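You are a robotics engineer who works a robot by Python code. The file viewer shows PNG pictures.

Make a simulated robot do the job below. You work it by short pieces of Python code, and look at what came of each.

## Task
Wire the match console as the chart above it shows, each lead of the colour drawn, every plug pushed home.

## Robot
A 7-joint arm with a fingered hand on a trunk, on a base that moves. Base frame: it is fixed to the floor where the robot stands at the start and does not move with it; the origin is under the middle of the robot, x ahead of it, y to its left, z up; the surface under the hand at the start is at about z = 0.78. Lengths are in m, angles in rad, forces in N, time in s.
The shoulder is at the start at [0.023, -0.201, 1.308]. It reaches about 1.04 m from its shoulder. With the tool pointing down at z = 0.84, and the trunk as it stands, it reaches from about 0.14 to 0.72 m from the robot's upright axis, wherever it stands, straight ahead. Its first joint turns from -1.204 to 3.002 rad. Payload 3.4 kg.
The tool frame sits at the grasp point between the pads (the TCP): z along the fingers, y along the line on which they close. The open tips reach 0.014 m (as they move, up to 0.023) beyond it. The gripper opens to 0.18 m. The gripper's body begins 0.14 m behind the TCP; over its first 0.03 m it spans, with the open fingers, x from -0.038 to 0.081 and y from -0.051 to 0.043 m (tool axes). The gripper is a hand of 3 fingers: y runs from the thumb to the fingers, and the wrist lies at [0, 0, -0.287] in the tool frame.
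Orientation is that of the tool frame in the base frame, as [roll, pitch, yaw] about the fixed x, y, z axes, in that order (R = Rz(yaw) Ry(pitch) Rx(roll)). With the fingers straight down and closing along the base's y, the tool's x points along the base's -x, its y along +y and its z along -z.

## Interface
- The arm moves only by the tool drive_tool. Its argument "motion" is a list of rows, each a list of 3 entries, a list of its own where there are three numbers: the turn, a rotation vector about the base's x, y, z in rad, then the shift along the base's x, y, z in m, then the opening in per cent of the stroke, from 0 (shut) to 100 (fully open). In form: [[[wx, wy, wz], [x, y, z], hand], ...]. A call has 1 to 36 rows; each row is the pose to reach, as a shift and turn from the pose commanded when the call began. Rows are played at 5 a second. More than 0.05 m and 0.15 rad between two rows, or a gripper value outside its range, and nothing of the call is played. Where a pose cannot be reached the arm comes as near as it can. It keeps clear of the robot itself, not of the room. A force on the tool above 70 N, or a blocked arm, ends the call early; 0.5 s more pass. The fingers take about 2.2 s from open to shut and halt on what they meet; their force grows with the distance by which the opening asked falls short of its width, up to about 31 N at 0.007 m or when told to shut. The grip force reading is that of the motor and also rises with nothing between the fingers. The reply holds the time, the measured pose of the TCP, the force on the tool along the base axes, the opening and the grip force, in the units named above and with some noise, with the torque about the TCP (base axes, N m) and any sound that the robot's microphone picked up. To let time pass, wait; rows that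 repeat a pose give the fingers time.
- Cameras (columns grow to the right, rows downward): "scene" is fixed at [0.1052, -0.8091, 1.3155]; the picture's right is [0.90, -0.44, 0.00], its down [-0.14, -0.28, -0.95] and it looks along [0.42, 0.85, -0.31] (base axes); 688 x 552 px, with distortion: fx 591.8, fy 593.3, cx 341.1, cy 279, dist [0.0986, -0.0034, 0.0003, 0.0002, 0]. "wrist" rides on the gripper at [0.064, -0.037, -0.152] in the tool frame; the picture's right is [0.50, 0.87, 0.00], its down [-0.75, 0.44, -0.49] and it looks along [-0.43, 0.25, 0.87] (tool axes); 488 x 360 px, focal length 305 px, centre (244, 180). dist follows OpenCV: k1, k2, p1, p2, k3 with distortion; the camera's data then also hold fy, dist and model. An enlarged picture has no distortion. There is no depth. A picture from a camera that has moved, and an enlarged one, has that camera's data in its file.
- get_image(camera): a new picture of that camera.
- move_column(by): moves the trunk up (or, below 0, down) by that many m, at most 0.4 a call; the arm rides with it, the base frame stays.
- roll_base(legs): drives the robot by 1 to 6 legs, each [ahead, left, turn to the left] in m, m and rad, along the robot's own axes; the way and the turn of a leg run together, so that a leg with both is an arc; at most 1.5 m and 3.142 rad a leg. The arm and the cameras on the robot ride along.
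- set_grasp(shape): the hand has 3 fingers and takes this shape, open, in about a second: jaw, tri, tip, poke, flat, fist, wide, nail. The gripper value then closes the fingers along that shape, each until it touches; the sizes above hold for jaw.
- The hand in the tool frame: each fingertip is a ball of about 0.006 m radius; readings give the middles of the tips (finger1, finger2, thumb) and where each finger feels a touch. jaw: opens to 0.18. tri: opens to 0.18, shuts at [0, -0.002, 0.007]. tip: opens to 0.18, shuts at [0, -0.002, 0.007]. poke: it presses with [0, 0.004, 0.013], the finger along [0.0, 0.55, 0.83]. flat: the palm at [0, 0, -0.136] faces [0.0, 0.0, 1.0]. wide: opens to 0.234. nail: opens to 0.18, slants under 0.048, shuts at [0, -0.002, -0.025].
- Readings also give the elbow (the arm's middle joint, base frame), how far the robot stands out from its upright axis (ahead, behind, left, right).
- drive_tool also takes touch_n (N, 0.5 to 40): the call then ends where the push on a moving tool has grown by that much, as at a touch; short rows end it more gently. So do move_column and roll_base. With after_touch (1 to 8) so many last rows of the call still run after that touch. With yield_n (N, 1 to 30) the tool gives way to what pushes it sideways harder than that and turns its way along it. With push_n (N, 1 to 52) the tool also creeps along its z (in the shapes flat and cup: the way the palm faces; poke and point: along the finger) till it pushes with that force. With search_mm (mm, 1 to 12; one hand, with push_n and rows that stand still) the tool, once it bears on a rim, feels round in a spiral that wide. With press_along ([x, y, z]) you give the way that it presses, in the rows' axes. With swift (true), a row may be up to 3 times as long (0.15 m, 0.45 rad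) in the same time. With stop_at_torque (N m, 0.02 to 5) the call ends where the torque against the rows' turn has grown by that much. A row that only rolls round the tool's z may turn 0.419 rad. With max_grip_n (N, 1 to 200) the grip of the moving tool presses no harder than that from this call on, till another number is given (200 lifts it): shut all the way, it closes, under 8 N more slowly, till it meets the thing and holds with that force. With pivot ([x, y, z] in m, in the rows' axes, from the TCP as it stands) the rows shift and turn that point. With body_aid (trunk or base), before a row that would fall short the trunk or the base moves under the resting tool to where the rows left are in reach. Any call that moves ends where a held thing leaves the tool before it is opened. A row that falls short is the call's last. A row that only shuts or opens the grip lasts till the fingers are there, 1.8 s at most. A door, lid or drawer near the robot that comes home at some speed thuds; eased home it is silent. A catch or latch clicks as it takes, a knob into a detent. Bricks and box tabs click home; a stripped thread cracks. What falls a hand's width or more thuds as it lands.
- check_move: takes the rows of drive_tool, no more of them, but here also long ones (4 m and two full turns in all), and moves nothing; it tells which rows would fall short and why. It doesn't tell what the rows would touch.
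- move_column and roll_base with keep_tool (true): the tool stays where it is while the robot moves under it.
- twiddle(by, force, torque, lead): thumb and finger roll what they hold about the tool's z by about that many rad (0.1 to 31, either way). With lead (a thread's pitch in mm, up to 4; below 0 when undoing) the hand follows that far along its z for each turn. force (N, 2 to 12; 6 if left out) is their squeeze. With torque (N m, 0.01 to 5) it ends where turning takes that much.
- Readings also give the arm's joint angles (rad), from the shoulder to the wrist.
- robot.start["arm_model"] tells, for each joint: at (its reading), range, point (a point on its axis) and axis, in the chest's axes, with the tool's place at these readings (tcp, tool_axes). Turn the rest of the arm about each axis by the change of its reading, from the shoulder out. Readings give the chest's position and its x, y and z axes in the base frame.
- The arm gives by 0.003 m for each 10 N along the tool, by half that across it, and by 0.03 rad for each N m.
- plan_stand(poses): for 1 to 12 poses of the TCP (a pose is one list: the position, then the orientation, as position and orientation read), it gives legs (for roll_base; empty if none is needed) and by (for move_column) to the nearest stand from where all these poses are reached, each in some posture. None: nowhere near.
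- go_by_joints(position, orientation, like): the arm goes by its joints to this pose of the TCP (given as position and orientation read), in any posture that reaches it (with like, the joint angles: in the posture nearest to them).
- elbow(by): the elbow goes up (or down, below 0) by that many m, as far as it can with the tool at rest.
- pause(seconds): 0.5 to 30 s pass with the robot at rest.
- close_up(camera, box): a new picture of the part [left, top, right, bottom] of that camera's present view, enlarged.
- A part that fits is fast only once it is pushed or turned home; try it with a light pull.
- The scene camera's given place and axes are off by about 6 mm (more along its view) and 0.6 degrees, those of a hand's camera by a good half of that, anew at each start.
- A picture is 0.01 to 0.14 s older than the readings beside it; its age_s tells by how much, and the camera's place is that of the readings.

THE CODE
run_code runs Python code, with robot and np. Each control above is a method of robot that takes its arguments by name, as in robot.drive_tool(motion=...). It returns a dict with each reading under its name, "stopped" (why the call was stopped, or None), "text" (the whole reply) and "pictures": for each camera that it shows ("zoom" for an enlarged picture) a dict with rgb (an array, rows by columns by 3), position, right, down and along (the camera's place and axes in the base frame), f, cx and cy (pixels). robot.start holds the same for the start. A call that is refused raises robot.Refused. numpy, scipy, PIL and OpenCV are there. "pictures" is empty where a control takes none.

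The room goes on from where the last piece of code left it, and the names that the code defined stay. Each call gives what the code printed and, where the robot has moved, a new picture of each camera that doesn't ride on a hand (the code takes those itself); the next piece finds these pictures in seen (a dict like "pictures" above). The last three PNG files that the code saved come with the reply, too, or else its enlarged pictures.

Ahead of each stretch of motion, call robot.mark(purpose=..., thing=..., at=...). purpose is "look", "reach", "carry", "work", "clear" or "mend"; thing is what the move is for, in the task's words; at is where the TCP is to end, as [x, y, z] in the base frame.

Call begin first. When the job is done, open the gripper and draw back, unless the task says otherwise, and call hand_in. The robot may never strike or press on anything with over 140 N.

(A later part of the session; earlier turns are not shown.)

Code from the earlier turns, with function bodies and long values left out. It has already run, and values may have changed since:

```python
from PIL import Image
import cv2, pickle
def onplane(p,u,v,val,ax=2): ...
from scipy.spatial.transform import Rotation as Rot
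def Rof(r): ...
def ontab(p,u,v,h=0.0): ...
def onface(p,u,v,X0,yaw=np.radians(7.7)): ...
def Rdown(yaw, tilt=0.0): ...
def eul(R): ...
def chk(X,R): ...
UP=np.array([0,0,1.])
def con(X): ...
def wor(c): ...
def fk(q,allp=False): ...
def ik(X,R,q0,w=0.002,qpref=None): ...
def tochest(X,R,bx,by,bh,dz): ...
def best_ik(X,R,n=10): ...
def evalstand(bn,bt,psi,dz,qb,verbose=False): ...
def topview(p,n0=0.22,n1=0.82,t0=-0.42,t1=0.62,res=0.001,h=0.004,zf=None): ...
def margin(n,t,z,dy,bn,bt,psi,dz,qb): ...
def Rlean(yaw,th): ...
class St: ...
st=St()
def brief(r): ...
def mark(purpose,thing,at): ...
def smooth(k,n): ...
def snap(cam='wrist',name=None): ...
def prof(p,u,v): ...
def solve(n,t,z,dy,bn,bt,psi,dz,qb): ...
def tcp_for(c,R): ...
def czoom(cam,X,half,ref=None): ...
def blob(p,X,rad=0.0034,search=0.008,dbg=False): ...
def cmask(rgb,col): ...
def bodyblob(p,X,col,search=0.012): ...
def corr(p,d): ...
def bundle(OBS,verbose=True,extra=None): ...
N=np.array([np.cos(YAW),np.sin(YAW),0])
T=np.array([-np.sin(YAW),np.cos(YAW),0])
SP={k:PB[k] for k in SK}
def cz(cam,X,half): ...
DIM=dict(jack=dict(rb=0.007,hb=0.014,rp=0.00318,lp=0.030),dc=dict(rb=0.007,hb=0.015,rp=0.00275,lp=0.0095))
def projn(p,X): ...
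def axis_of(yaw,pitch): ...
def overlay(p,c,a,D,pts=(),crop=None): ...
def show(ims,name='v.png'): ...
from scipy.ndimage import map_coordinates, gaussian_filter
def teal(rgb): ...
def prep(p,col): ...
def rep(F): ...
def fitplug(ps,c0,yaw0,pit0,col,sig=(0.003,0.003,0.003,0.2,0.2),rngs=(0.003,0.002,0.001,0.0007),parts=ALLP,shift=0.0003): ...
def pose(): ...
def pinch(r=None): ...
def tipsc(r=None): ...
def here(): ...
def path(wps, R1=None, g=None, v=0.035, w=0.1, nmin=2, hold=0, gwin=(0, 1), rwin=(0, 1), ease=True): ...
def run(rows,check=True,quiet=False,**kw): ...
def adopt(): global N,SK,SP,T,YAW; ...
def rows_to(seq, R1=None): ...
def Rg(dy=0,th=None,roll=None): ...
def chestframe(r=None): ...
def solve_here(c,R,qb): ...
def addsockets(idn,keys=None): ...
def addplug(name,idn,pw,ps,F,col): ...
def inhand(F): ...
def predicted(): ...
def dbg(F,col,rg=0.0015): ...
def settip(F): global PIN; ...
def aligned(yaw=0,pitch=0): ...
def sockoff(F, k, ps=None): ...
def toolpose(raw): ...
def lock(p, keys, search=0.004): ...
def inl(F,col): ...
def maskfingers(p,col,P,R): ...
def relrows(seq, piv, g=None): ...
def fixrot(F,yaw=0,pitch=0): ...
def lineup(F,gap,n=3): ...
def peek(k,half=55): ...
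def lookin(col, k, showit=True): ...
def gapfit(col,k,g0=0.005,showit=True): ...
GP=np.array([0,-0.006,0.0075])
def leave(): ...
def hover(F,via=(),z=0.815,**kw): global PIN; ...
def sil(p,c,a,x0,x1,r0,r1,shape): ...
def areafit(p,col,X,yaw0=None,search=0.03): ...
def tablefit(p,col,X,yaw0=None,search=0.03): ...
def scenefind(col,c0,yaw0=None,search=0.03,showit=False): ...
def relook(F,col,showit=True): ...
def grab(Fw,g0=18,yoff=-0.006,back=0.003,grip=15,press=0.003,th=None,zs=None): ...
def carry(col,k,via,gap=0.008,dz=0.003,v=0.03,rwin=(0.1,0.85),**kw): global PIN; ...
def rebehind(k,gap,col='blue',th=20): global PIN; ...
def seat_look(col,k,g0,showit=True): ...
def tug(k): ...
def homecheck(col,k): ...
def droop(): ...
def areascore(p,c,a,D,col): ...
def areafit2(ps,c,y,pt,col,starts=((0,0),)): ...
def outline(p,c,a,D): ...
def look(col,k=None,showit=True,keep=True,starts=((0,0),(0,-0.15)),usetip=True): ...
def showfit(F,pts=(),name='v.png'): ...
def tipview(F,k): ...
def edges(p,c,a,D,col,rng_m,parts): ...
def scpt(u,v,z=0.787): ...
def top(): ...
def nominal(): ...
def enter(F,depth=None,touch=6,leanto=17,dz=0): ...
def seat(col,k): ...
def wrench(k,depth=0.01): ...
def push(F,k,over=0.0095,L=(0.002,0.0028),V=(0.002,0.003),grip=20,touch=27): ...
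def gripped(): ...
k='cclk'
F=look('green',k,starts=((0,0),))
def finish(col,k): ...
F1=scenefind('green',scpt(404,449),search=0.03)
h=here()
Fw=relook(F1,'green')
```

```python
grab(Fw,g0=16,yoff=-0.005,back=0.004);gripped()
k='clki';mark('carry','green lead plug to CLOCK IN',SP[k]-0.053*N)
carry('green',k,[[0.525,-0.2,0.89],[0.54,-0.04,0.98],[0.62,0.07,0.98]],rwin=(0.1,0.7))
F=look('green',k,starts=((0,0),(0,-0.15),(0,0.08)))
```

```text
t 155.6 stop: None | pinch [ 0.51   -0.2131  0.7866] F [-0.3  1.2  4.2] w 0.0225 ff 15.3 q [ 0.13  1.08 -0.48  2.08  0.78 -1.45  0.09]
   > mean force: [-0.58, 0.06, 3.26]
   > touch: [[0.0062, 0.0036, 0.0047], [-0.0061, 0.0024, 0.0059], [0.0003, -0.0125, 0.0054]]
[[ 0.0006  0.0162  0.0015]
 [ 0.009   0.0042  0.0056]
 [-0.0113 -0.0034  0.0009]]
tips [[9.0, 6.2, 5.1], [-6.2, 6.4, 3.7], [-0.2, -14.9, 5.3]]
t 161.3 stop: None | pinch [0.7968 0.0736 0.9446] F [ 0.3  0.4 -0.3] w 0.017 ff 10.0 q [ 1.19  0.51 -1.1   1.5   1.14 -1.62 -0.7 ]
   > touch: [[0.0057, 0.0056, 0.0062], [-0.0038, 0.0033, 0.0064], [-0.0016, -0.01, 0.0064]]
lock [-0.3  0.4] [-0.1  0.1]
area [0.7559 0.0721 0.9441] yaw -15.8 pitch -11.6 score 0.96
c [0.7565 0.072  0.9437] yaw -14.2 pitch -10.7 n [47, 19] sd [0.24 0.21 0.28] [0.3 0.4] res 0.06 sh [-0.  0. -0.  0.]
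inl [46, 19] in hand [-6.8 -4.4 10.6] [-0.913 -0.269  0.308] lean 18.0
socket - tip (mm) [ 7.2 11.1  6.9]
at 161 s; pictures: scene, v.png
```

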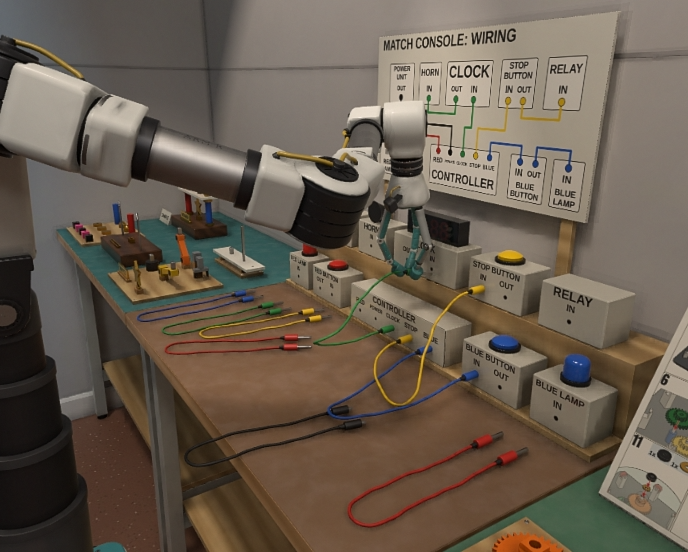

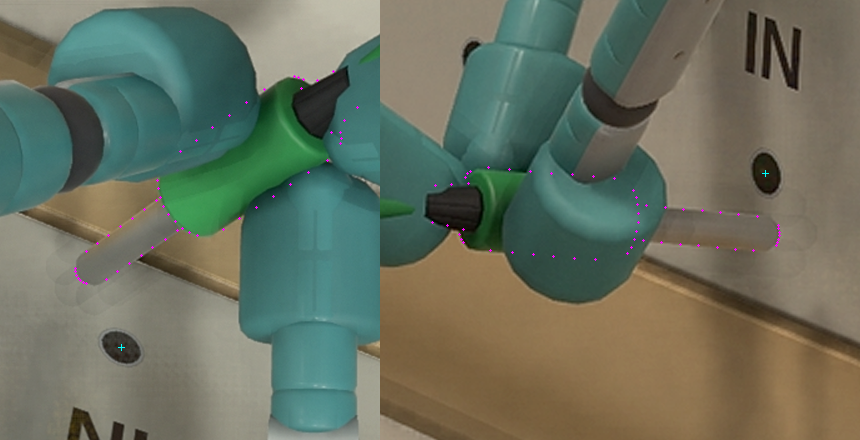

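```python
mark('work','plug into CLOCK IN',SP[k]-0.034*N)
run(lineup(F,0.007,5),check=True)
F=look('green',k,starts=((0,0),));tipview(F,k)
```

```text
t 162.6 stop: None | pinch [0.7927 0.0809 0.9504] F [-0.8 -1.1 -0.7] w 0.017 ff 10.5 q [ 1.13  0.63 -1.12  1.7   1.05 -1.45 -0.88]
   > touch: [[0.0048, 0.0048, 0.0054], [-0.0034, 0.0034, 0.0078], [-0.0005, -0.0099, 0.0073]]
lock [2.2 0.3] [-0.   0.1]
area [0.7546 0.0719 0.9427] yaw -1.3 pitch -0.9 score 1.08
c [0.7554 0.0718 0.9425] yaw -0.3 pitch -0.1 n [46, 12] sd [0.3  0.24 0.28] [0.3 0.4] res 0.07 sh [ 0. -0.  0. -0.]
inl [45, 12] in hand [-7.1 -4.4 10.1] [-0.911 -0.276  0.307] lean 17.9
socket - tip (mm) [6.2 0.9 0.1]
at 163 s; pictures: scene, v.png, v2.png
```

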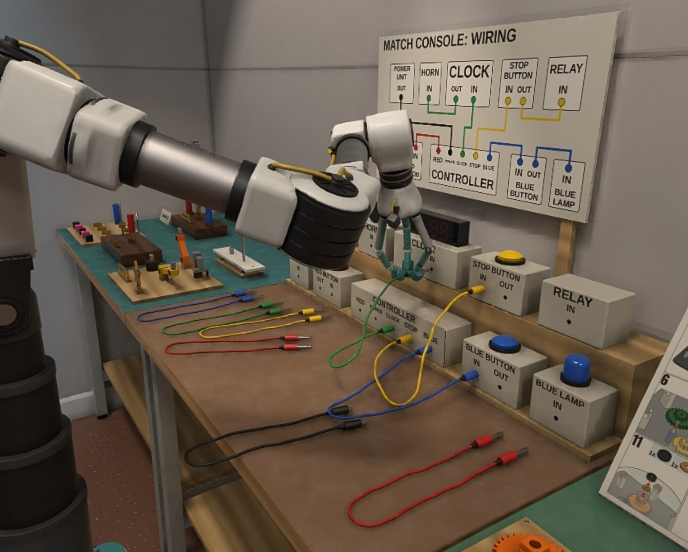

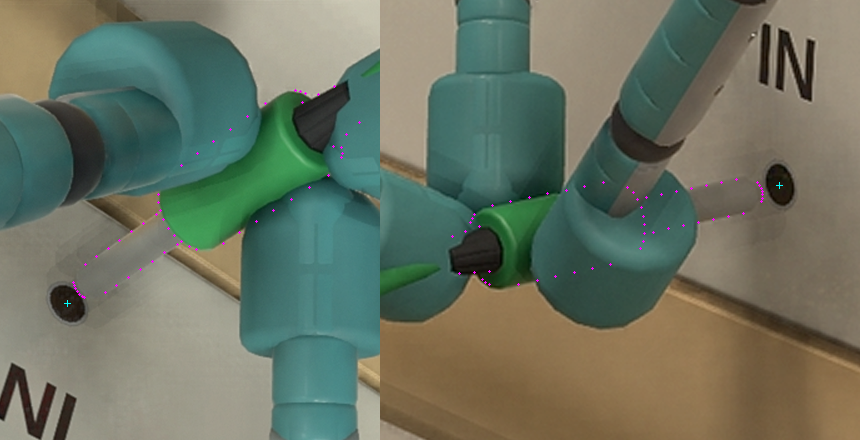

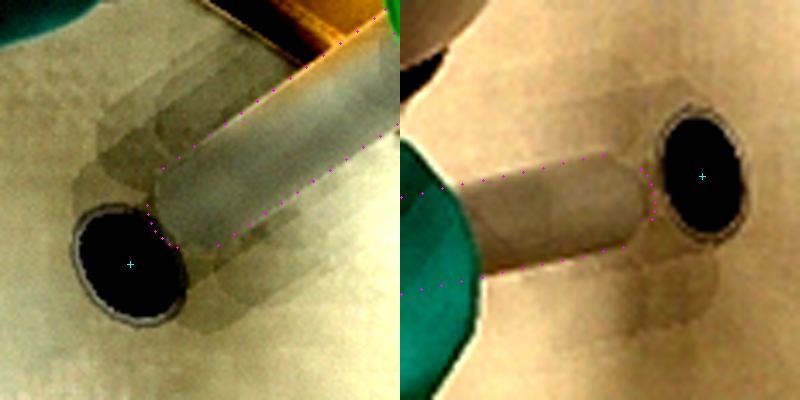

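```python
enter(F,dz=-0.0003);wrench(k,0.006)
seat('green',k)
```

```text
t 165.2 stop: None | pinch [0.8098 0.0831 0.949 ] F [-5.1 -0.9  0.8] w 0.0157 ff 14.9 q [ 1.14  0.6  -1.13  1.62  1.06 -1.44 -0.93]
   > touch: [[0.0051, 0.0053, 0.0064], [-0.0033, 0.0044, 0.0078], [-0.0002, -0.0097, 0.0066]]
F [-5.1 -0.9  0.8] M at socket [-0.     0.026  0.004]
c [0.7749 0.0724 0.9424] yaw -1.2 pitch -0.1 n [16, 1] sd [0.65 0.45 0.48] [0.9 1.4] res 0.05 sh [-1.6  0.6 -0.2  0. ]
gap to face 16.7 mm in hand [-7.1 -3.8 11.1] lean 17.9
t 167.6 stop: None | pinch [0.748  0.0733 0.9419] F [0.  0.2 0. ] w 0.0279 ff 0.1 q [ 1.11  0.57 -1.17  1.73  0.86 -1.56 -0.54]
c [0.7735 0.0727 0.9414] yaw -0.4 pitch 1.1 n [33, 14] sd [0.68 0.68 0.4 ] [0.4 0.8] res 0.04 sh [ 0.2 -1.1  0.  -0.1]
gap 18.0 [33, 14] sleeve - tips (mm) [ 8.8  0.9 -2.3]
t 170.8 stop: None | pinch [0.7761 0.0753 0.9443] F [-22.9  -4.7   3.9] w 0.0097 ff 5.1 q [ 1.15  0.5  -1.17  1.58  0.87 -1.54 -0.6 ]
   > touch: [[0.0038, 0.0011, 0.007], [-0.0041, 0.0043, 0.0079], [-0.0024, -0.0088, 0.0084]]
   > heard: snap
[-30.3849  -6.2434   2.1005]
F [-22.9  -4.7   3.9] M at socket [-0.012  0.13   0.154]
clki gap -0.2 +- 0.4 11
at 171 s; pictures: scene, v.png
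```

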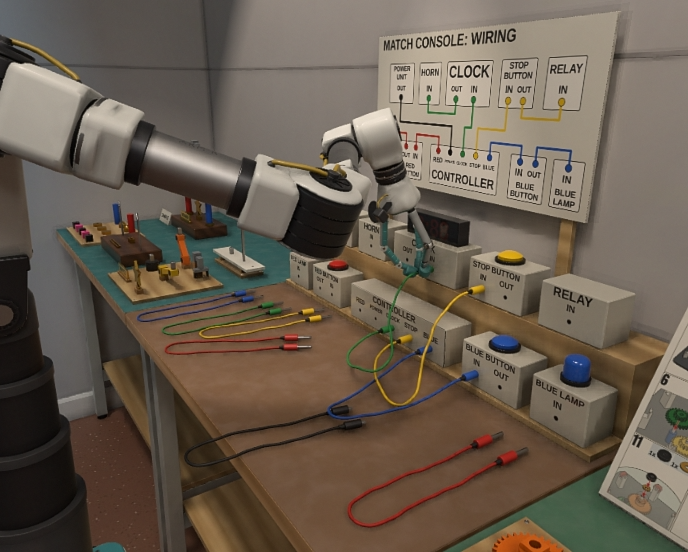

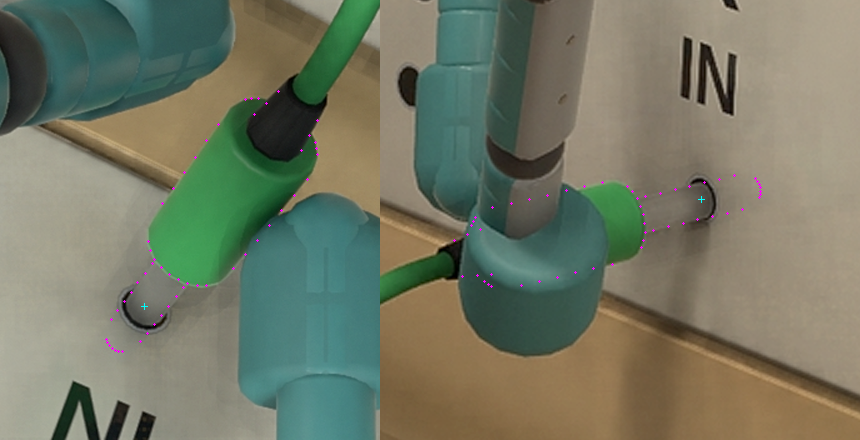

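```python
finish('green',k)
top()
X=wor(scpt(351,426));ps=cz('scene',X,46)
DIM['dc']=dict(rb=0.007,hb=0.015,rp=0.00275,lp=0.0095)
F1=tablefit(ps,'black',X,0.0,0.02)
im=cv2.resize(ps['rgb'][174:374,194:494],None,fx=3,fy=3,interpolation=cv2.INTER_CUBIC);im=(255*np.clip(im/255.*1.6,0,1)**0.8).astype('u1')
for part,(P,d) in outline(ps,F1['c'],F1['a'],F1['D']).items():
    for uv in (projn(ps,P)-[194,174])*3-0.5: cv2.circle(im,tuple(np.round(uv).astype(int)),1,(255,0,255),-1)
Image.fromarray(im).save('v.png')
```

```text
t 171.9 stop: None | pinch [0.7729 0.0737 0.9431] F [1.  0.3 3.1] w 0.0091 ff 4.4 q [ 1.14  0.53 -1.17  1.63  0.86 -1.53 -0.59]
   > touch: [[0.0036, 0.0021, 0.0068], [-0.0046, 0.0038, 0.0095], [-0.0005, -0.0063, 0.0083]]
F [1.  0.3 3.1] M at socket [-0.006  0.136  0.003]
t 173.6 stop: None | pinch [0.7645 0.0725 0.9474] F [-0.3  0.3 -0.5] w 0.0328 ff 0.1 q [ 1.13  0.55 -1.16  1.66  0.87 -1.55 -0.57]
clki gap -0.4 +- 0.4 10
c [ 0.4861 -0.1118  0.787 ] yaw -2.6 pitch 0.0 n [36] sd [0.34 0.43 0.19] [1.3 0.8] res 0.08 sh [0. 0.]
  area score 0.28 inl [35] edge-area (mm) [0.  0.8 0. ] 2.0 deg
at 174 s; pictures: scene, top.png, v.png
```

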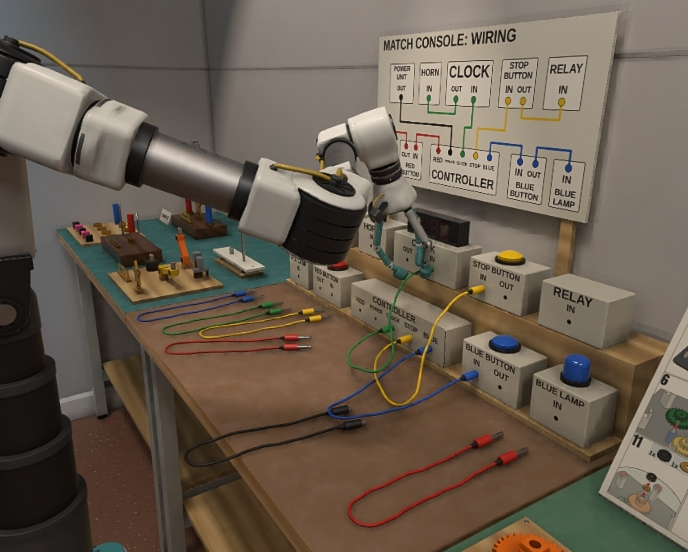

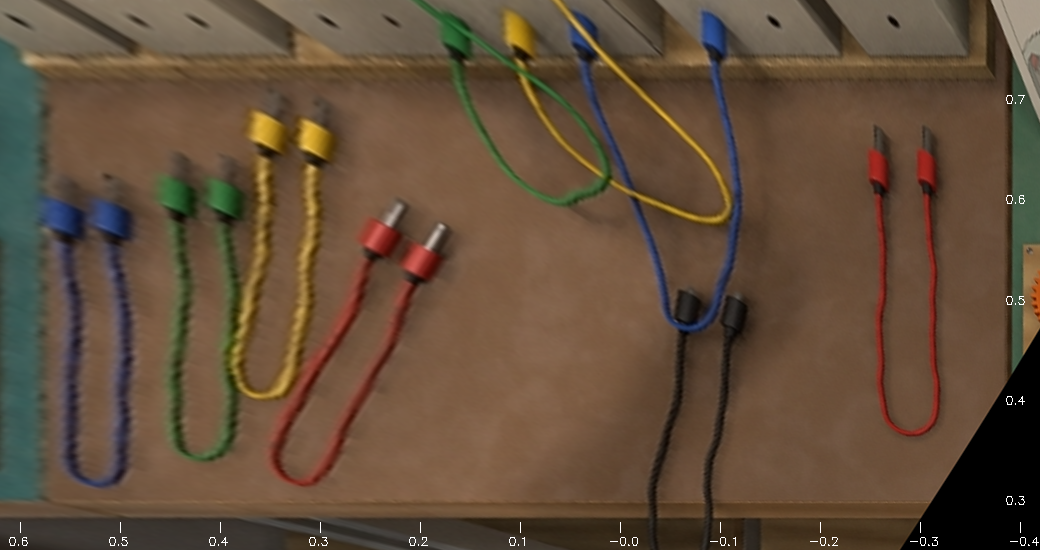

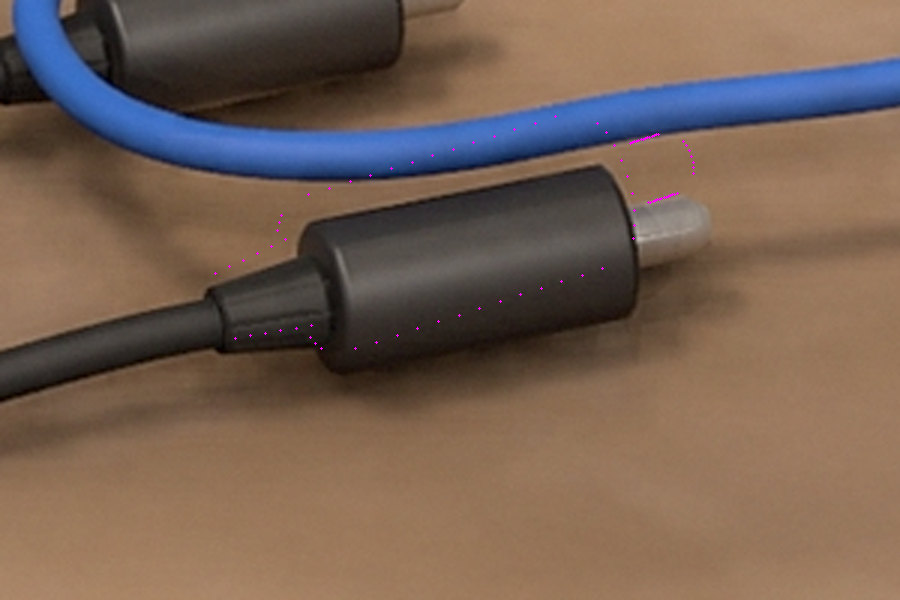

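```python
_cm0=cmask;BLK=[112]
def cmask(rgb,col):
    if col!='black': return _cm0(rgb,col)
    hsv=cv2.cvtColor(rgb,cv2.COLOR_RGB2HSV);return (hsv[...,1]<62)&(hsv[...,2]<BLK[0])
def areafit(p,col,X,yaw0=None,search=0.03):
    D=DIM['dc' if col=='black' else 'jack'];prep(p,col);b=bodyblob(p,X,col,search=search)
    if b is not None: X=onplane(p,*b[0],0.787)
    def score(x): return areascore(p,X+wor([x[0],x[1],0]),axis_of(x[2],0),D,col)
    ys=np.radians(np.arange(-180,180,12)) if yaw0 is None else yaw0+np.radians(np.arange(-24,25,8))
    x=np.array(max(([0,0,y] for y in ys),key=score),float);f=score(x)
    for stp in (0.003,0.0015,0.0007):
        for it in range(8):
            imp=False
            for j in range(3):
                for sg in (1,-1):
                    y=x.copy();y[j]+=sg*stp*(1,1,40)[j];g=score(y)
                    if g>f: x,f,imp=y,g,True
            if not imp: break
    return X+wor([x[0],x[1],0]),x[2],f
F1=scenefind('black',[0.483,-0.116],0.0,search=0.01,showit=True)
mark('reach','black lead, first plug',F1['c']+[0,0,0.035])
PIN=GP.copy();h=here()
hover(F1,via=[h+[-0.02,0.0,0.03],[0.6,0.02,0.97],[0.5,-0.09,0.89]],z=0.825)
pw=cz('wrist',F1['c']+0.005*N,60);ps=cz('scene',F1['c'],46);show([pw['rgb'],ps['rgb'][94:454,100:588]],'v2.png')
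```

```text
c [ 0.4889 -0.1144  0.787 ] yaw -4.1 pitch -0.1 n [16] sd [0.4  0.84 0.2 ] [2.4 0.8] res 0.07 sh [ 0. -0.]
  area score 0.22 inl [15] edge-area (mm) [-0.4  0.3 -0. ] 0.4 deg
t 177.3 stop: None | pinch [ 0.4863 -0.1132  0.8248] F [0.9 0.3 0. ] w 0.033 ff 0.1 q [ 0.58  1.31 -1.05  2.29  0.99 -1.21 -0.49]
at 177 s; pictures: scene, v.png, v2.png
```

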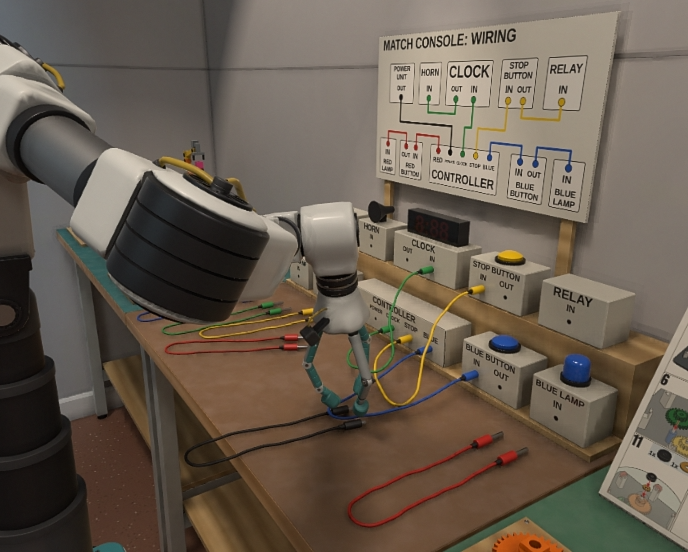

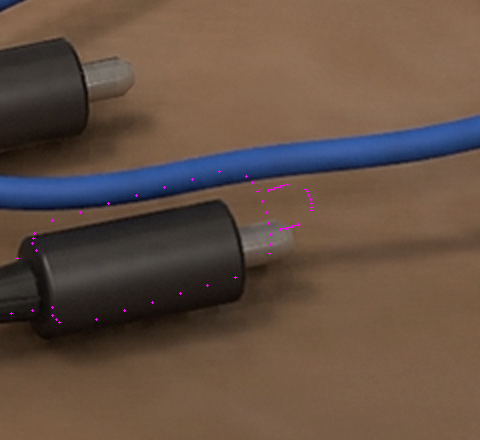

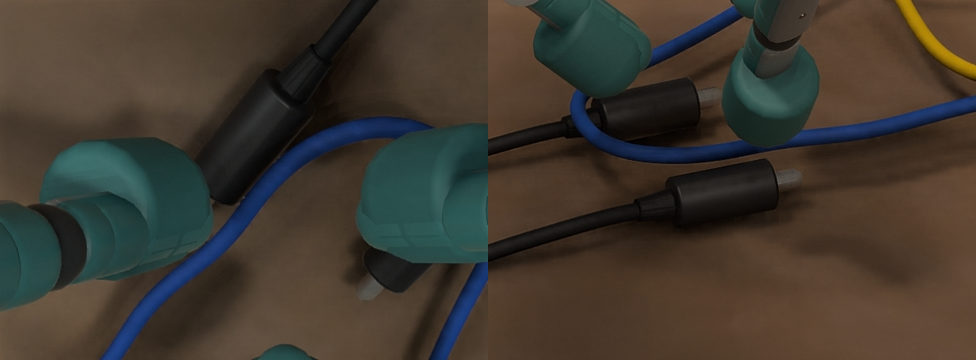

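```python
for p,(u,v) in ((pw,(255,130)),(pw,(225,180)),(ps,(330,290)),(ps,(330,310)),(ps,(330,330)),(pw,(190,130))):
    print(p['rgb'][v-2:v+3,u-2:u+3].reshape(-1,3).mean(0))
def cmask(rgb,col):
    if col!='black': return _cm0(rgb,col)
    x=rgb.astype(int);mx=x.max(2);return (mx-x.min(2)<np.maximum(0.16*mx,9))&(mx<BLK[0])
BLK[0]=100
raw=robot.get_image(camera='wrist')['pictures']['wrist'];Pw,Rw=toolpose(raw)
pw=cz('wrist',F1['c']+0.005*N,60);ps=cz('scene',F1['c'],46)
Fs=tablefit(ps,'black',wor([0.481,-0.119,0.787]),0.0,0.008);Fw=tablefit(pw,'black',Fs['c'],Fs['yaw'],0.008);Fw['P'],Fw['R']=Pw,Rw
# blue cable centre line from both views
def skel(p,col):
    m=cmask(cv2.GaussianBlur(p['rgb'],(0,0),1),col).astype('u1');dt=cv2.distanceTransform(m,cv2.DIST_L2,5)
    return dt
dw,ds=skel(pw,'blue'),skel(ps,'blue');pts=[]
for n_ in np.arange(0.465,0.53,0.005):
    tt,zz=np.meshgrid(np.arange(-0.14,-0.085,0.0005),np.arange(0.781,0.815,0.0005));X=n_*N+tt[...,None]*T+zz[...,None]*UP
    sc_=1
    for p,d in ((pw,dw),(ps,ds)):
        uv=projn(p,X.reshape(-1,3));sc_=sc_*map_coordinates(d,[uv[:,1],uv[:,0]],order=1)
    i=sc_.argmax();print(round(n_,3),round(tt.ravel()[i],4),round(zz.ravel()[i],4),round(float(sc_[i]),1))
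Fw['ps']=[pw,ps];showfit(Fw)
```

```text
[41.36 42.32 41.68]
[28.84 29.36 29.04]
[43.08 39.68 36.72]
[13.84  9.36  7.4 ]
[59.24 42.36 29.36]
[69.72 58.16 47.  ]
c [ 0.4825 -0.1173  0.787 ] yaw -11.4 pitch -0.6 n [55] sd [0.25 0.27 0.19] [1.1 0.7] res 0.04 sh [-0.  0.]
  area score 0.86 inl [55] edge-area (mm) [0.7 0.  0. ] -2.2 deg
c [ 0.4849 -0.117   0.787 ] yaw -12.5 pitch -0.1 n [22] sd [0.25 0.09 0.2 ] [0.5 0.9] res 0.03 sh [ 0. -0.]
  area score 0.90 inl [23] edge-area (mm) [ 0.7 -0.3  0. ] 0.5 deg
0.465 -0.094 0.7955 71.2
0.47 -0.102 0.796 72.6
0.475 -0.106 0.796 73.8
0.48 -0.109 0.7965 57.8
0.485 -0.1105 0.796 52.1
0.49 -0.1115 0.796 45.3
0.495 -0.112 0.795 27.8
0.5 -0.1115 0.7925 6.9
0.505 -0.114 0.793 5.6
0.51 -0.1155 0.794 49.4
0.515 -0.1175 0.7945 67.4
0.52 -0.1195 0.7945 65.0
0.525 -0.1215 0.7945 64.4
at 177 s; pictures: v.png
```

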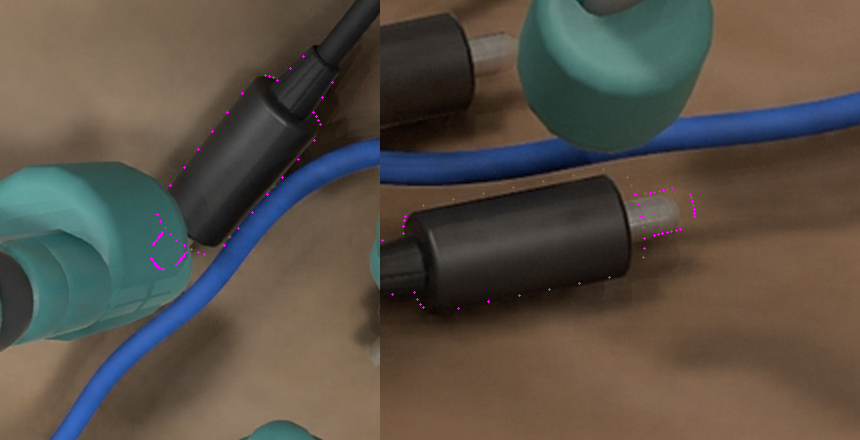

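```python
DIM['dc']=dict(rb=0.007,hb=0.014,rp=0.00275,lp=0.009)
Fs=tablefit(ps,'black',wor([0.482,-0.117,0.787]),-0.2,0.008);Fw=tablefit(pw,'black',Fs['c'],Fs['yaw'],0.008);Fw['P'],Fw['R']=Pw,Rw
def grab(Fw,g0=16,yoff=-0.005,back=0.004,grip=15,press=0.003,th=None,sweep=None):
    P,R=Fw['P'].copy(),Fw['R'];P[2]=(P[2]+st.r['position'][2])/2
    y=Fw['yaw'];R1=Rg(y,th);gp=np.array([0,yoff,0.0075]);G=Fw['c']-back*axis_of(y,0);l=np.cross(UP,axis_of(y,0))
    r0=0.0062+g0*0.00092;zt=0.7867+(R1@gp)[2]-(R1@np.array([0,-r0,0.0072]))[2]
    rv=Rot.from_matrix(R1@R.T).as_rotvec();G[2]=zt;sh=G-R1@gp-P;hz=-sh[2]
    n=max(int(np.ceil(np.linalg.norm(rv)/0.1)),2);rows=[];sw=sweep or [(0,0.017),(0,0.010),(0,0.004),(0,0)]
    def row(s,z,g,lo=0): v=(sh+lo*l)*s;return [[float(a) for a in rv*s],[float(v[0]),float(v[1]),float(sh[2]+z)],float(g)]
    for i in range(1,n+1): rows.append(row(i/n,hz+(sw[0][1]-hz)*i/n,st.g+(g0-st.g)*i/n,sw[0][0]))
    rows+=[row(1,z,g0,lo) for lo,z in sw[1:]]+[row(1,-press*0.6,g0),row(1,-press,g0-3),row(1,-press,g0-8),row(1,-press,4),row(1,-press,0),row(1,-press,0),row(1,-press,0)]
    run(rows,max_grip_n=grip);print(tipsc()-con(Fw['c']))
    st.ch=np.array([-back+0.001,-0.0035,0.009]);st.ah=R1.T@axis_of(y,0)
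grab(Fw,back=0.007,th=np.radians(12),sweep=[(-0.012,0.021),(-0.012,0.014),(-0.011,0.0105),(-0.0075,0.007),(-0.0035,0.0035),(-0.001,0.001),(0,0)])
print((np.array(st.r['fingertips'])*1000).round(1))
pw=cz('wrist',Fw['c']+0.005*N,60);ps=cz('scene',Fw['c'],46)
br=lambda im:(255*np.clip(im/255.*1.5,0,1)**0.8).astype('u1')
show([br(pw['rgb']),br(ps['rgb'][94:454,100:588])])
```

```text
c [ 0.4836 -0.1176  0.787 ] yaw -12.4 pitch 0.0 n [60] sd [0.22 0.27 0.19] [1.1 0.7] res 0.04 sh [-0.  0.]
  area score 0.94 inl [60] edge-area (mm) [ 0.6 -0.3  0. ] -0.9 deg
c [ 0.482  -0.1163  0.787 ] yaw -13.1 pitch -0.1 n [32] sd [0.97 0.24 0.2 ] [0.5 0.9] res 0.04 sh [0. 0.]
  area score 0.90 inl [31] edge-area (mm) [-0.1 -0.3 -0. ] -0.7 deg
t 180.8 stop: None | pinch [ 0.4742 -0.1151  0.7869] F [-1.5  0.6  4.1] w 0.019 ff 14.9 q [ 0.47  1.3  -1.09  2.28  0.78 -1.13 -0.26]
   > mean force: [-1.34, -0.24, 4.24]
   > touch: [[0.0065, 0.0047, 0.0047], [-0.0046, 0.0045, 0.0076], [0.0005, -0.0096, 0.0064]]
[[-0.0137  0.0148  0.0017]
 [-0.0006  0.0125  0.0061]
 [-0.0095 -0.0054  0.0017]]
[[  8.5   6.    5.3]
 [ -5.4   7.2   3.9]
 [ -0.4 -12.6   5. ]]
at 181 s; pictures: scene, v.png
```

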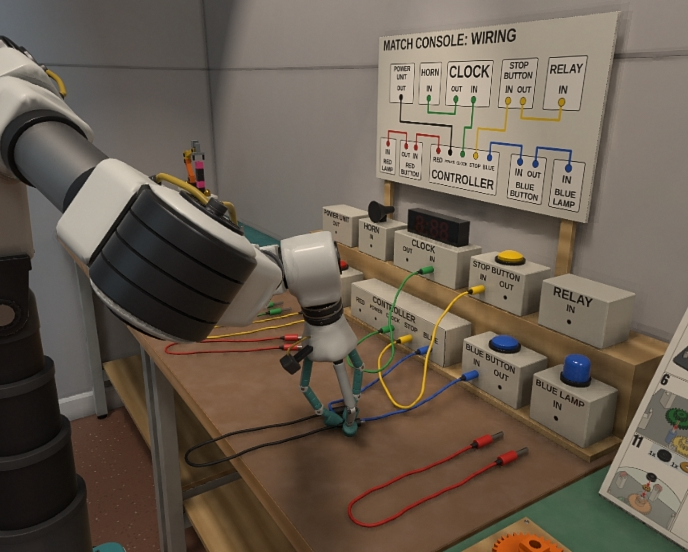

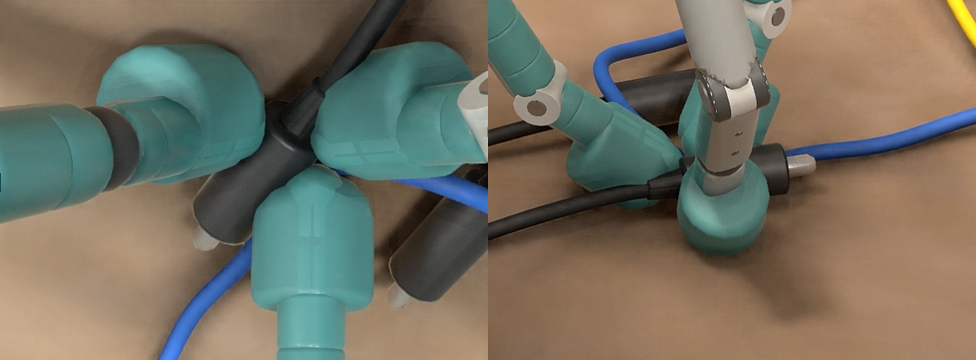

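```python
st.ch=np.array([-0.0085,-0.004,0.0095]);st.ah=np.array([-0.975,-0.07,0.21]);st.ah/=np.linalg.norm(st.ah)
PIN=st.ch+st.ah*0.023;h=here();k='cpow'
mark('carry','black lead plug to CONTROLLER POWER',SP[k]-0.04*N)
run(path([h+[-0.004,-0.004,0.02],h+[-0.006,0.0,0.05]],v=0.015))
print((np.array(st.r['fingertips'])*1000).round(1))
F=look('black',starts=((0,0),(0,-0.15),(-0.2,-0.1)))
```

```text
t 182.3 stop: None | pinch [ 0.4995 -0.1231  0.8349] F [ 1.7 -0.3 -0.2] w 0.0153 ff 10.3 q [ 0.52  1.37 -1.04  2.38  0.87 -1.18 -0.25]
   > touch: [[0.0063, 0.0032, 0.0075], [-0.0061, 0.0035, 0.0089], [0.0, -0.0092, 0.0068]]
[[  8.4   6.2   6.4]
 [ -5.8   6.2   5.4]
 [ -0.4 -13.5   5.1]]
area [ 0.4798 -0.1137  0.832 ] yaw -19.8 pitch -2.7 score 0.90
c [ 0.48   -0.1139  0.832 ] yaw -19.7 pitch -2.1 n [45, 30] sd [0.44 0.5  0.46] [0.8 1. ] res 0.01 sh [ 0.2 -0.  -0.   0. ]
inl [45, 31] in hand [-10.   -2.7  13.2] [-0.966 -0.121  0.229] lean 13.3
at 182 s; pictures: scene, v.png
```

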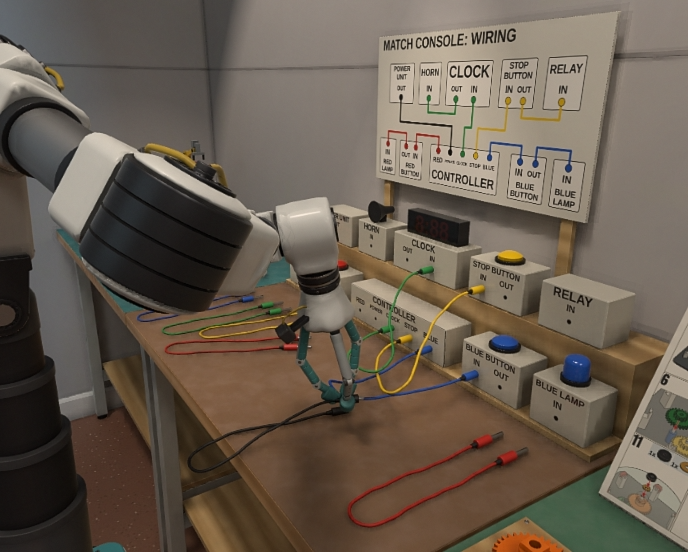

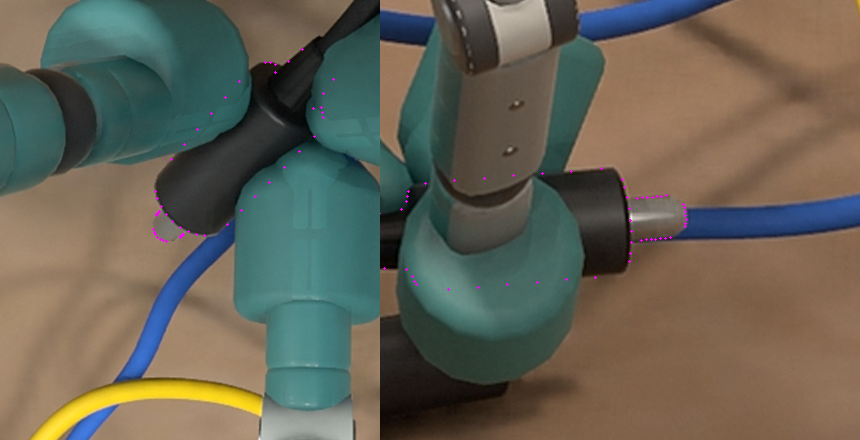

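```python
pw=snap();ps=cz('scene',F['c']+wor([0.0,0.02,0.01]),50);pw2=cz('wrist',F['c']+wor([-0.005,0.025,0.0]),80)
show([br(pw['rgb']),br(pw2['rgb'])]);Image.fromarray(br(ps['rgb'])).save('v2.png')
```

```text
at 182 s; pictures: v.png, v2.png
```

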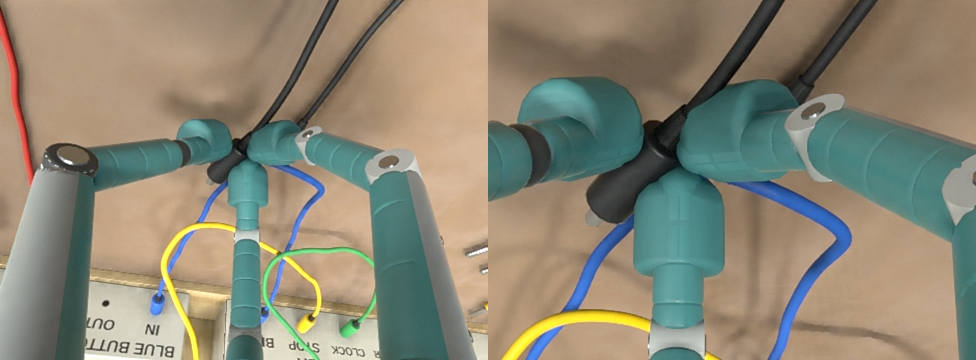

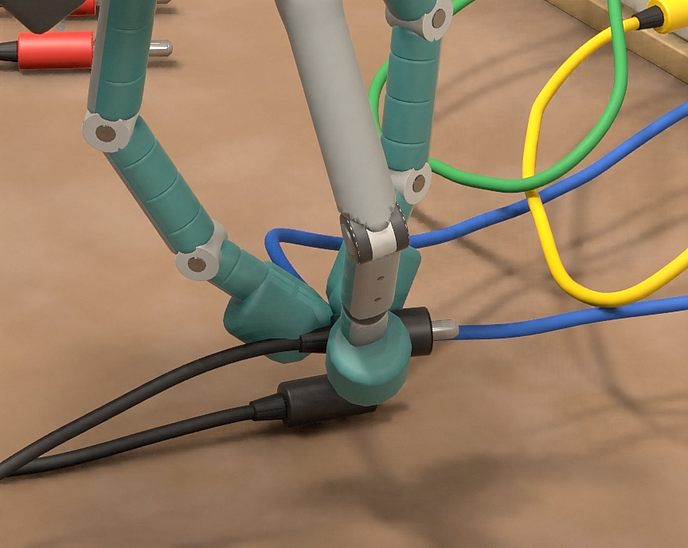

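```python
PIN=st.ch+st.ah*0.023;h=here()
run(path([h+[0.0,0.005,0.04],h+[-0.002,0.012,0.085]],v=0.006,ease=False),touch_n=3)
print((np.array(st.r['fingertips'])*1000).round(1))
pw=snap();show([br(pw['rgb'])])
```

```text
t 184.6 stop: stopped in row 8: the force on the tool changed by as much as was asked; the commanded pose now lies on the row's line, as far along as the tool got | pinch [ 0.5033 -0.1182  0.8644] F [ 3.7 -0.1 -0.9] w 0.0139 ff 14.9 q [ 0.56  1.39 -0.99  2.43  0.95 -1.24 -0.25]
   > touch: [[0.0054, 0.0039, 0.0065], [-0.0053, 0.0043, 0.0087], [0.0008, -0.0081, 0.0072]]
   > stopped in row 8: the force on the tool changed by as much as was asked; the commanded pose now lies on the row's line, as far along as the tool got
[[  5.9   7.4   5.3]
 [ -5.8   6.2   5.4]
 [  0.4 -11.9   5.9]]
at 185 s; pictures: scene, v.png
```

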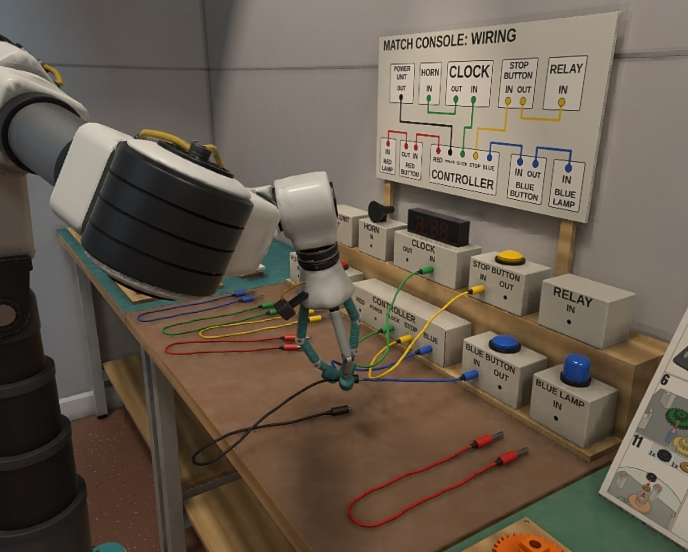

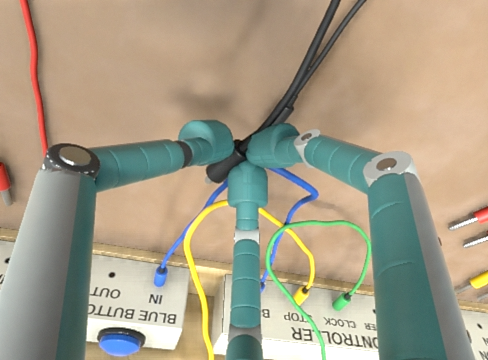

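```python
PIN=GP.copy();h=here();print(h)
mark('mend','black lead plug',wor([0.472,-0.16,0.79]))
P,R=pose();R1=Rot.from_euler('z',-0.12).as_matrix()@R
run(path([[h[0]+0.002,-0.13,0.83],[0.474,-0.158,0.797]],R1,v=0.02))
h=here()
rows=rows_to([(h+[0,0,-z],0) for z in (0.003,0.006,0.009,0.012)]+[(h+[0,0,-0.012],8),(h+[0,0,-0.011],16),(h+[0,0,-0.008],18),(h+[0,0,0.004],18),(h+[0,0,0.018],18)])
run(rows,touch_n=2,after_touch=5)
pw=snap();ps=cz('scene',wor(h),46);show([br(pw['rgb']),br(ps['rgb'][94:454,100:588])])
```

```text
[ 0.4702 -0.1115  0.8683]
t 186.2 stop: None | pinch [ 0.4723 -0.1578  0.7979] F [-0.3  0.3  0.6] w 0.0139 ff 10.6 q [ 0.44  1.4  -1.05  2.28  0.82 -1.07 -0.18]
   > touch: [[0.0044, 0.0037, 0.0071], [-0.0028, 0.004, 0.0074], [-0.0002, -0.0092, 0.0071]]
t 189.3 stop: None | pinch [ 0.4738 -0.1576  0.8201] F [ 0.3 -0.2 -0.5] w 0.0328 ff 0.0 q [ 0.46  1.42 -1.02  2.31  0.86 -1.1  -0.19]
   > a touch in row 5; it went on from row 6
at 189 s; pictures: scene, v.png
```

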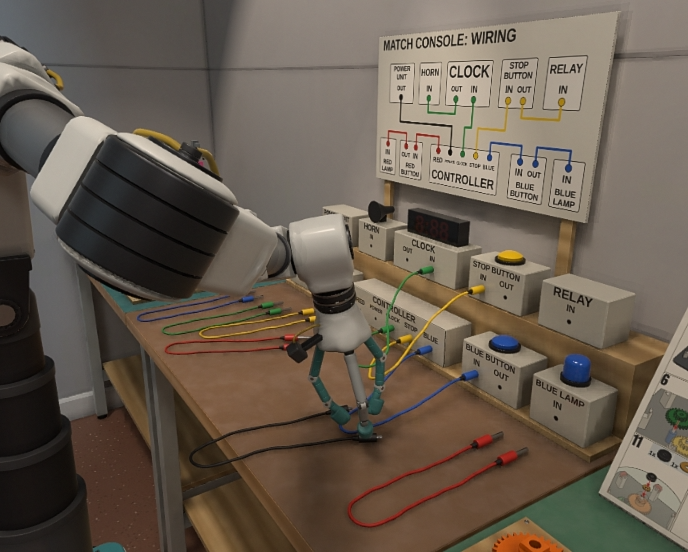

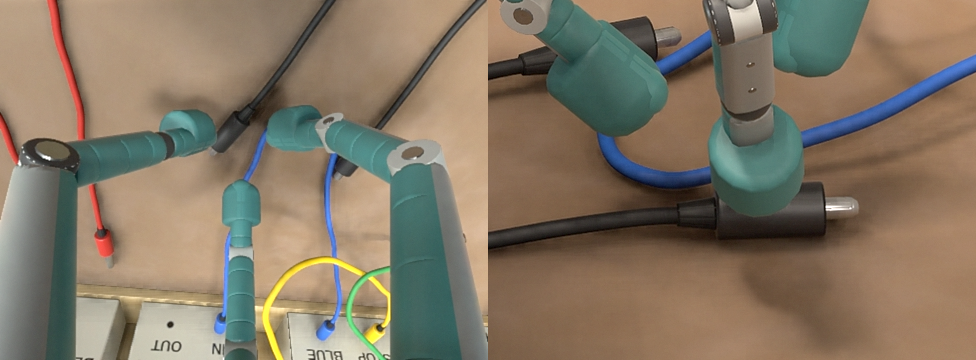

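```python
F1=scenefind('black',scpt(366,437),-0.45,search=0.015);Fw=relook(F1,'black',showit=False)
pw=cz('wrist',F1['c']+0.03*T,90);ps=cz('scene',F1['c']+0.03*T,46)
def cable3d(pw,ps,col,ns,tr,zr=(0.781,0.81)):
    dw,ds=skel(pw,col),skel(ps,col);out=[]
    for n_ in ns:
        tt,zz=np.meshgrid(np.arange(*tr,0.0005),np.arange(*zr,0.0005));X=n_*N+tt[...,None]*T+zz[...,None]*UP;sc_=1
        for p,d in ((pw,dw),(ps,ds)):
            uv=projn(p,X.reshape(-1,3));sc_=sc_*map_coordinates(d,[uv[:,1],uv[:,0]],order=1)
        i=sc_.argmax();out.append((n_,tt.ravel()[i],zz.ravel()[i],sc_[i]))
    return np.array(out)
Cb=cable3d(pw,ps,'blue',np.arange(0.46,0.53,0.008),(-0.17,-0.12));c=con(Fw['c']);y=Fw['yaw']
for n_,t_,z_,q_ in Cb: print(round(n_,3),round(t_,4),round(z_,4),round(q_,1),'s,l',round((n_-c[0])*np.cos(y)+(t_-c[1])*np.sin(y),4),round(-(n_-c[0])*np.sin(y)+(t_-c[1])*np.cos(y),4))
im=np.maximum(topview(pw,n0=0.42,n1=0.56,t0=-0.22,t1=-0.03,res=0.00033,zf=0.78,h=0.003),0);im2=topview(ps,n0=0.42,n1=0.56,t0=-0.22,t1=-0.03,res=0.00033,zf=0.78,h=0.003);show([br(im),br(im2)])
```

```text
c [ 0.4829 -0.1606  0.787 ] yaw -28.2 pitch 0.3 n [60] sd [0.23 0.28 0.19] [1.1 0.7] res 0.06 sh [-0. -0.]
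  area score 0.60 inl [60] edge-area (mm) [ 0.4 -0.3 -0. ] 0.6 deg
c [ 0.4808 -0.1589  0.787 ] yaw -28.2 pitch 0.2 n [18] sd [0.38 0.2  0.2 ] [0.6 0.8] res 0.06 sh [ 0. -0.]
  area score 0.83 inl [18] edge-area (mm) [ 0.8 -0.6  0. ] 1.5 deg
wrist - scene (mm) [-2.1  1.7  0. ]
0.46 -0.17 0.781 0.0 s,l -0.013 -0.0197
0.468 -0.17 0.781 0.0 s,l -0.006 -0.0159
0.476 -0.137 0.788 5.0 s,l -0.0146 0.017
0.484 -0.17 0.781 0.0 s,l 0.0081 -0.0083
0.492 -0.17 0.781 0.0 s,l 0.0151 -0.0045
0.5 -0.17 0.781 0.0 s,l 0.0222 -0.0007
0.508 -0.1405 0.7905 29.0 s,l 0.0153 0.029
0.516 -0.142 0.7905 35.9 s,l 0.023 0.0315
0.524 -0.141 0.7875 2.2 s,l 0.0296 0.0362
at 189 s; pictures: v.png
```

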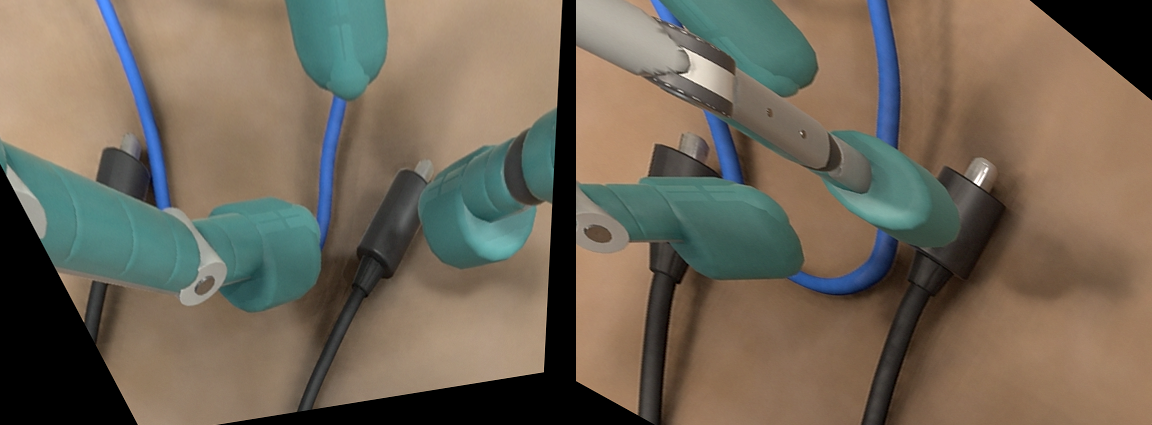

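```python
Fw['c']=Fw['c']+0.0008*Fw['a']
mark('reach','black lead, first plug',Fw['c'])
grab(Fw,g0=14.5,yoff=-0.0045,back=0.007,th=np.radians(12),sweep=[(-0.004,0.018),(-0.004,0.011),(-0.003,0.006),(-0.0015,0.002),(-0.001,0)])
print((np.array(st.r['fingertips'])*1000).round(1));assert st.r['finger_force']>8
st.ch=np.array([-0.009,-0.003,0.0115]);st.ah=np.array([-0.966,-0.12,0.23]);st.ah/=np.linalg.norm(st.ah)
PIN=st.ch+st.ah*0.023;h=here()
mark('carry','black lead plug to CONTROLLER POWER',SP[k]-0.04*N)
run(path([h+[-0.002,-0.002,0.02],h+[-0.004,0.0,0.05]],v=0.015))
F=look('black',starts=((0,0),(0,-0.15),(-0.2,-0.1)))
```

```text
t 192.6 stop: None | pinch [ 0.4754 -0.1556  0.7869] F [-0.8  2.   5.5] w 0.0205 ff 14.4 q [ 0.42  1.35 -1.04  2.26  0.76 -1.11 -0.03]
   > mean force: [-1.13, 1.2, 5.22]
   > touch: [[0.0058, 0.0013, 0.005], [-0.0057, 0.002, 0.007], [0.0004, -0.0112, 0.0058]]
[[-0.0073  0.0165  0.0017]
 [ 0.0028  0.0108  0.0064]
 [-0.0106 -0.0037  0.0005]]
[[  6.8   4.9   5.5]
 [ -5.5   5.2   3.4]
 [  0.1 -14.4   5.8]]
t 194.3 stop: None | pinch [ 0.4994 -0.172   0.8318] F [-0.3  0.3  0.1] w 0.0192 ff 10.2 q [ 0.47  1.42 -1.    2.35  0.86 -1.17 -0.03]
   > touch: [[0.0057, 0.0008, 0.0076], [-0.0074, 0.0, 0.0086], [-0.0017, -0.0113, 0.0072]]
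area [ 0.4785 -0.162   0.8333] yaw -39.2 pitch -4.9 score 0.95
c [ 0.4782 -0.1622  0.8328] yaw -41.7 pitch -2.0 n [44, 31] sd [0.43 0.48 0.44] [0.9 0.9] res 0.03 sh [ 0.1 -0.4  0.1 -0.1]
inl [44, 30] in hand [-9.5 -7.3 11.6] [-0.949 -0.235  0.21 ] lean 12.1
at 194 s; pictures: scene, v.png
```

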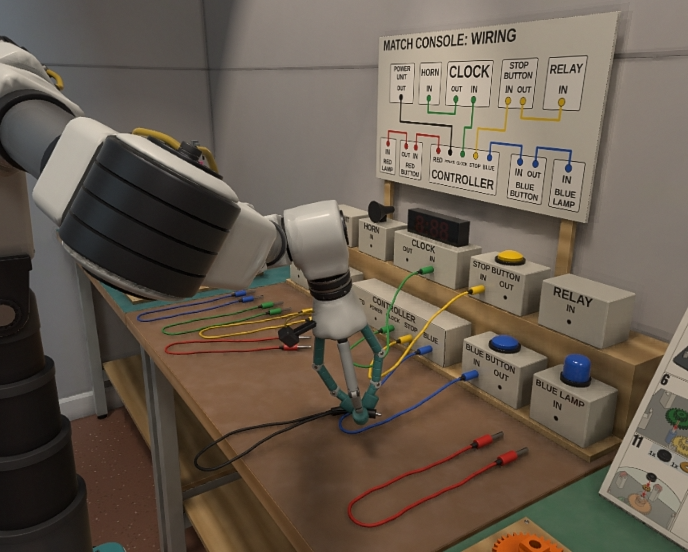

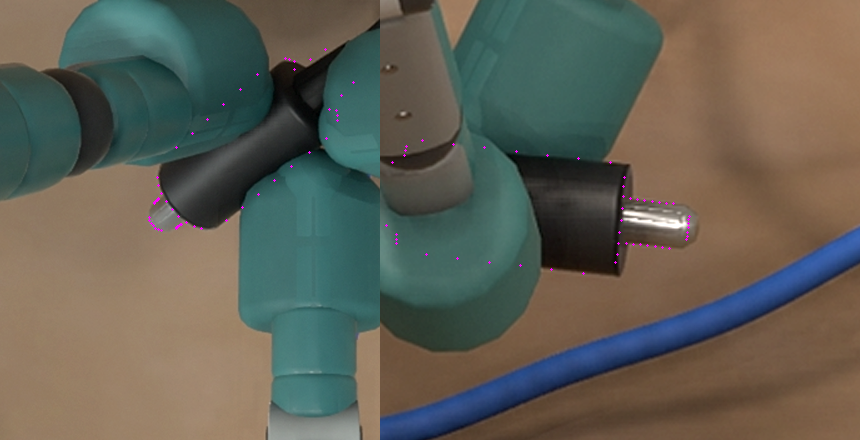

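```python
DIM['dc']['lp']=0.0098
def carry(col,k,via,gap=0.008,dz=0.003,v=0.03,rwin=(0.1,0.85),lift=0.02,**kw):
    global PIN
    D=DIM['dc' if col=='black' else 'jack'];PIN=st.ch+st.ah*(D['hb']+D['lp']);s=con(SP[k])+[0,0,dz];h=here()
    wps=([h+[0,0,lift]] if lift else [])+list(via)+[s+[-gap-0.02,0,0.006],s+[-gap,0,0]]
    run(path(wps,aligned(),v=v,rwin=rwin),**kw)
carry('black',k,[[0.51,-0.08,0.885],[0.52,0.08,0.90],[0.6,0.165,0.865]],gap=0.011,dz=0,lift=0)
BLK[0]=80
F=look('black',k,starts=((0,0),(0,-0.15),(0.1,0.08)));tipview(F,k)
```

```text
t 199.2 stop: None | pinch [0.7215 0.1634 0.8192] F [0.2 0.6 0.6] w 0.0209 ff 10.6 q [ 0.96  0.48 -1.22  1.66  0.92 -1.4  -0.72]
   > touch: [[0.006, 0.001, 0.0084], [-0.0083, 0.001, 0.009], [-0.0019, -0.0096, 0.0065]]
lock [2.1 0.4] [-0.1 -0. ]
area [0.7017 0.1649 0.8155] yaw 6.5 pitch -5.8 score 0.80
c [0.702  0.165  0.8155] yaw 5.6 pitch -6.4 n [40, 1] sd [0.51 0.41 0.58] [1.  1.4] res 0.02 sh [-0.  0. -0.  0.]
inl [40, 1] in hand [-13.3  -5.3  15.7] [-0.931 -0.152  0.331] lean 19.3
socket - tip (mm) [ 6.  -5.1  4.8]
at 199 s; pictures: scene, v.png, v2.png
```

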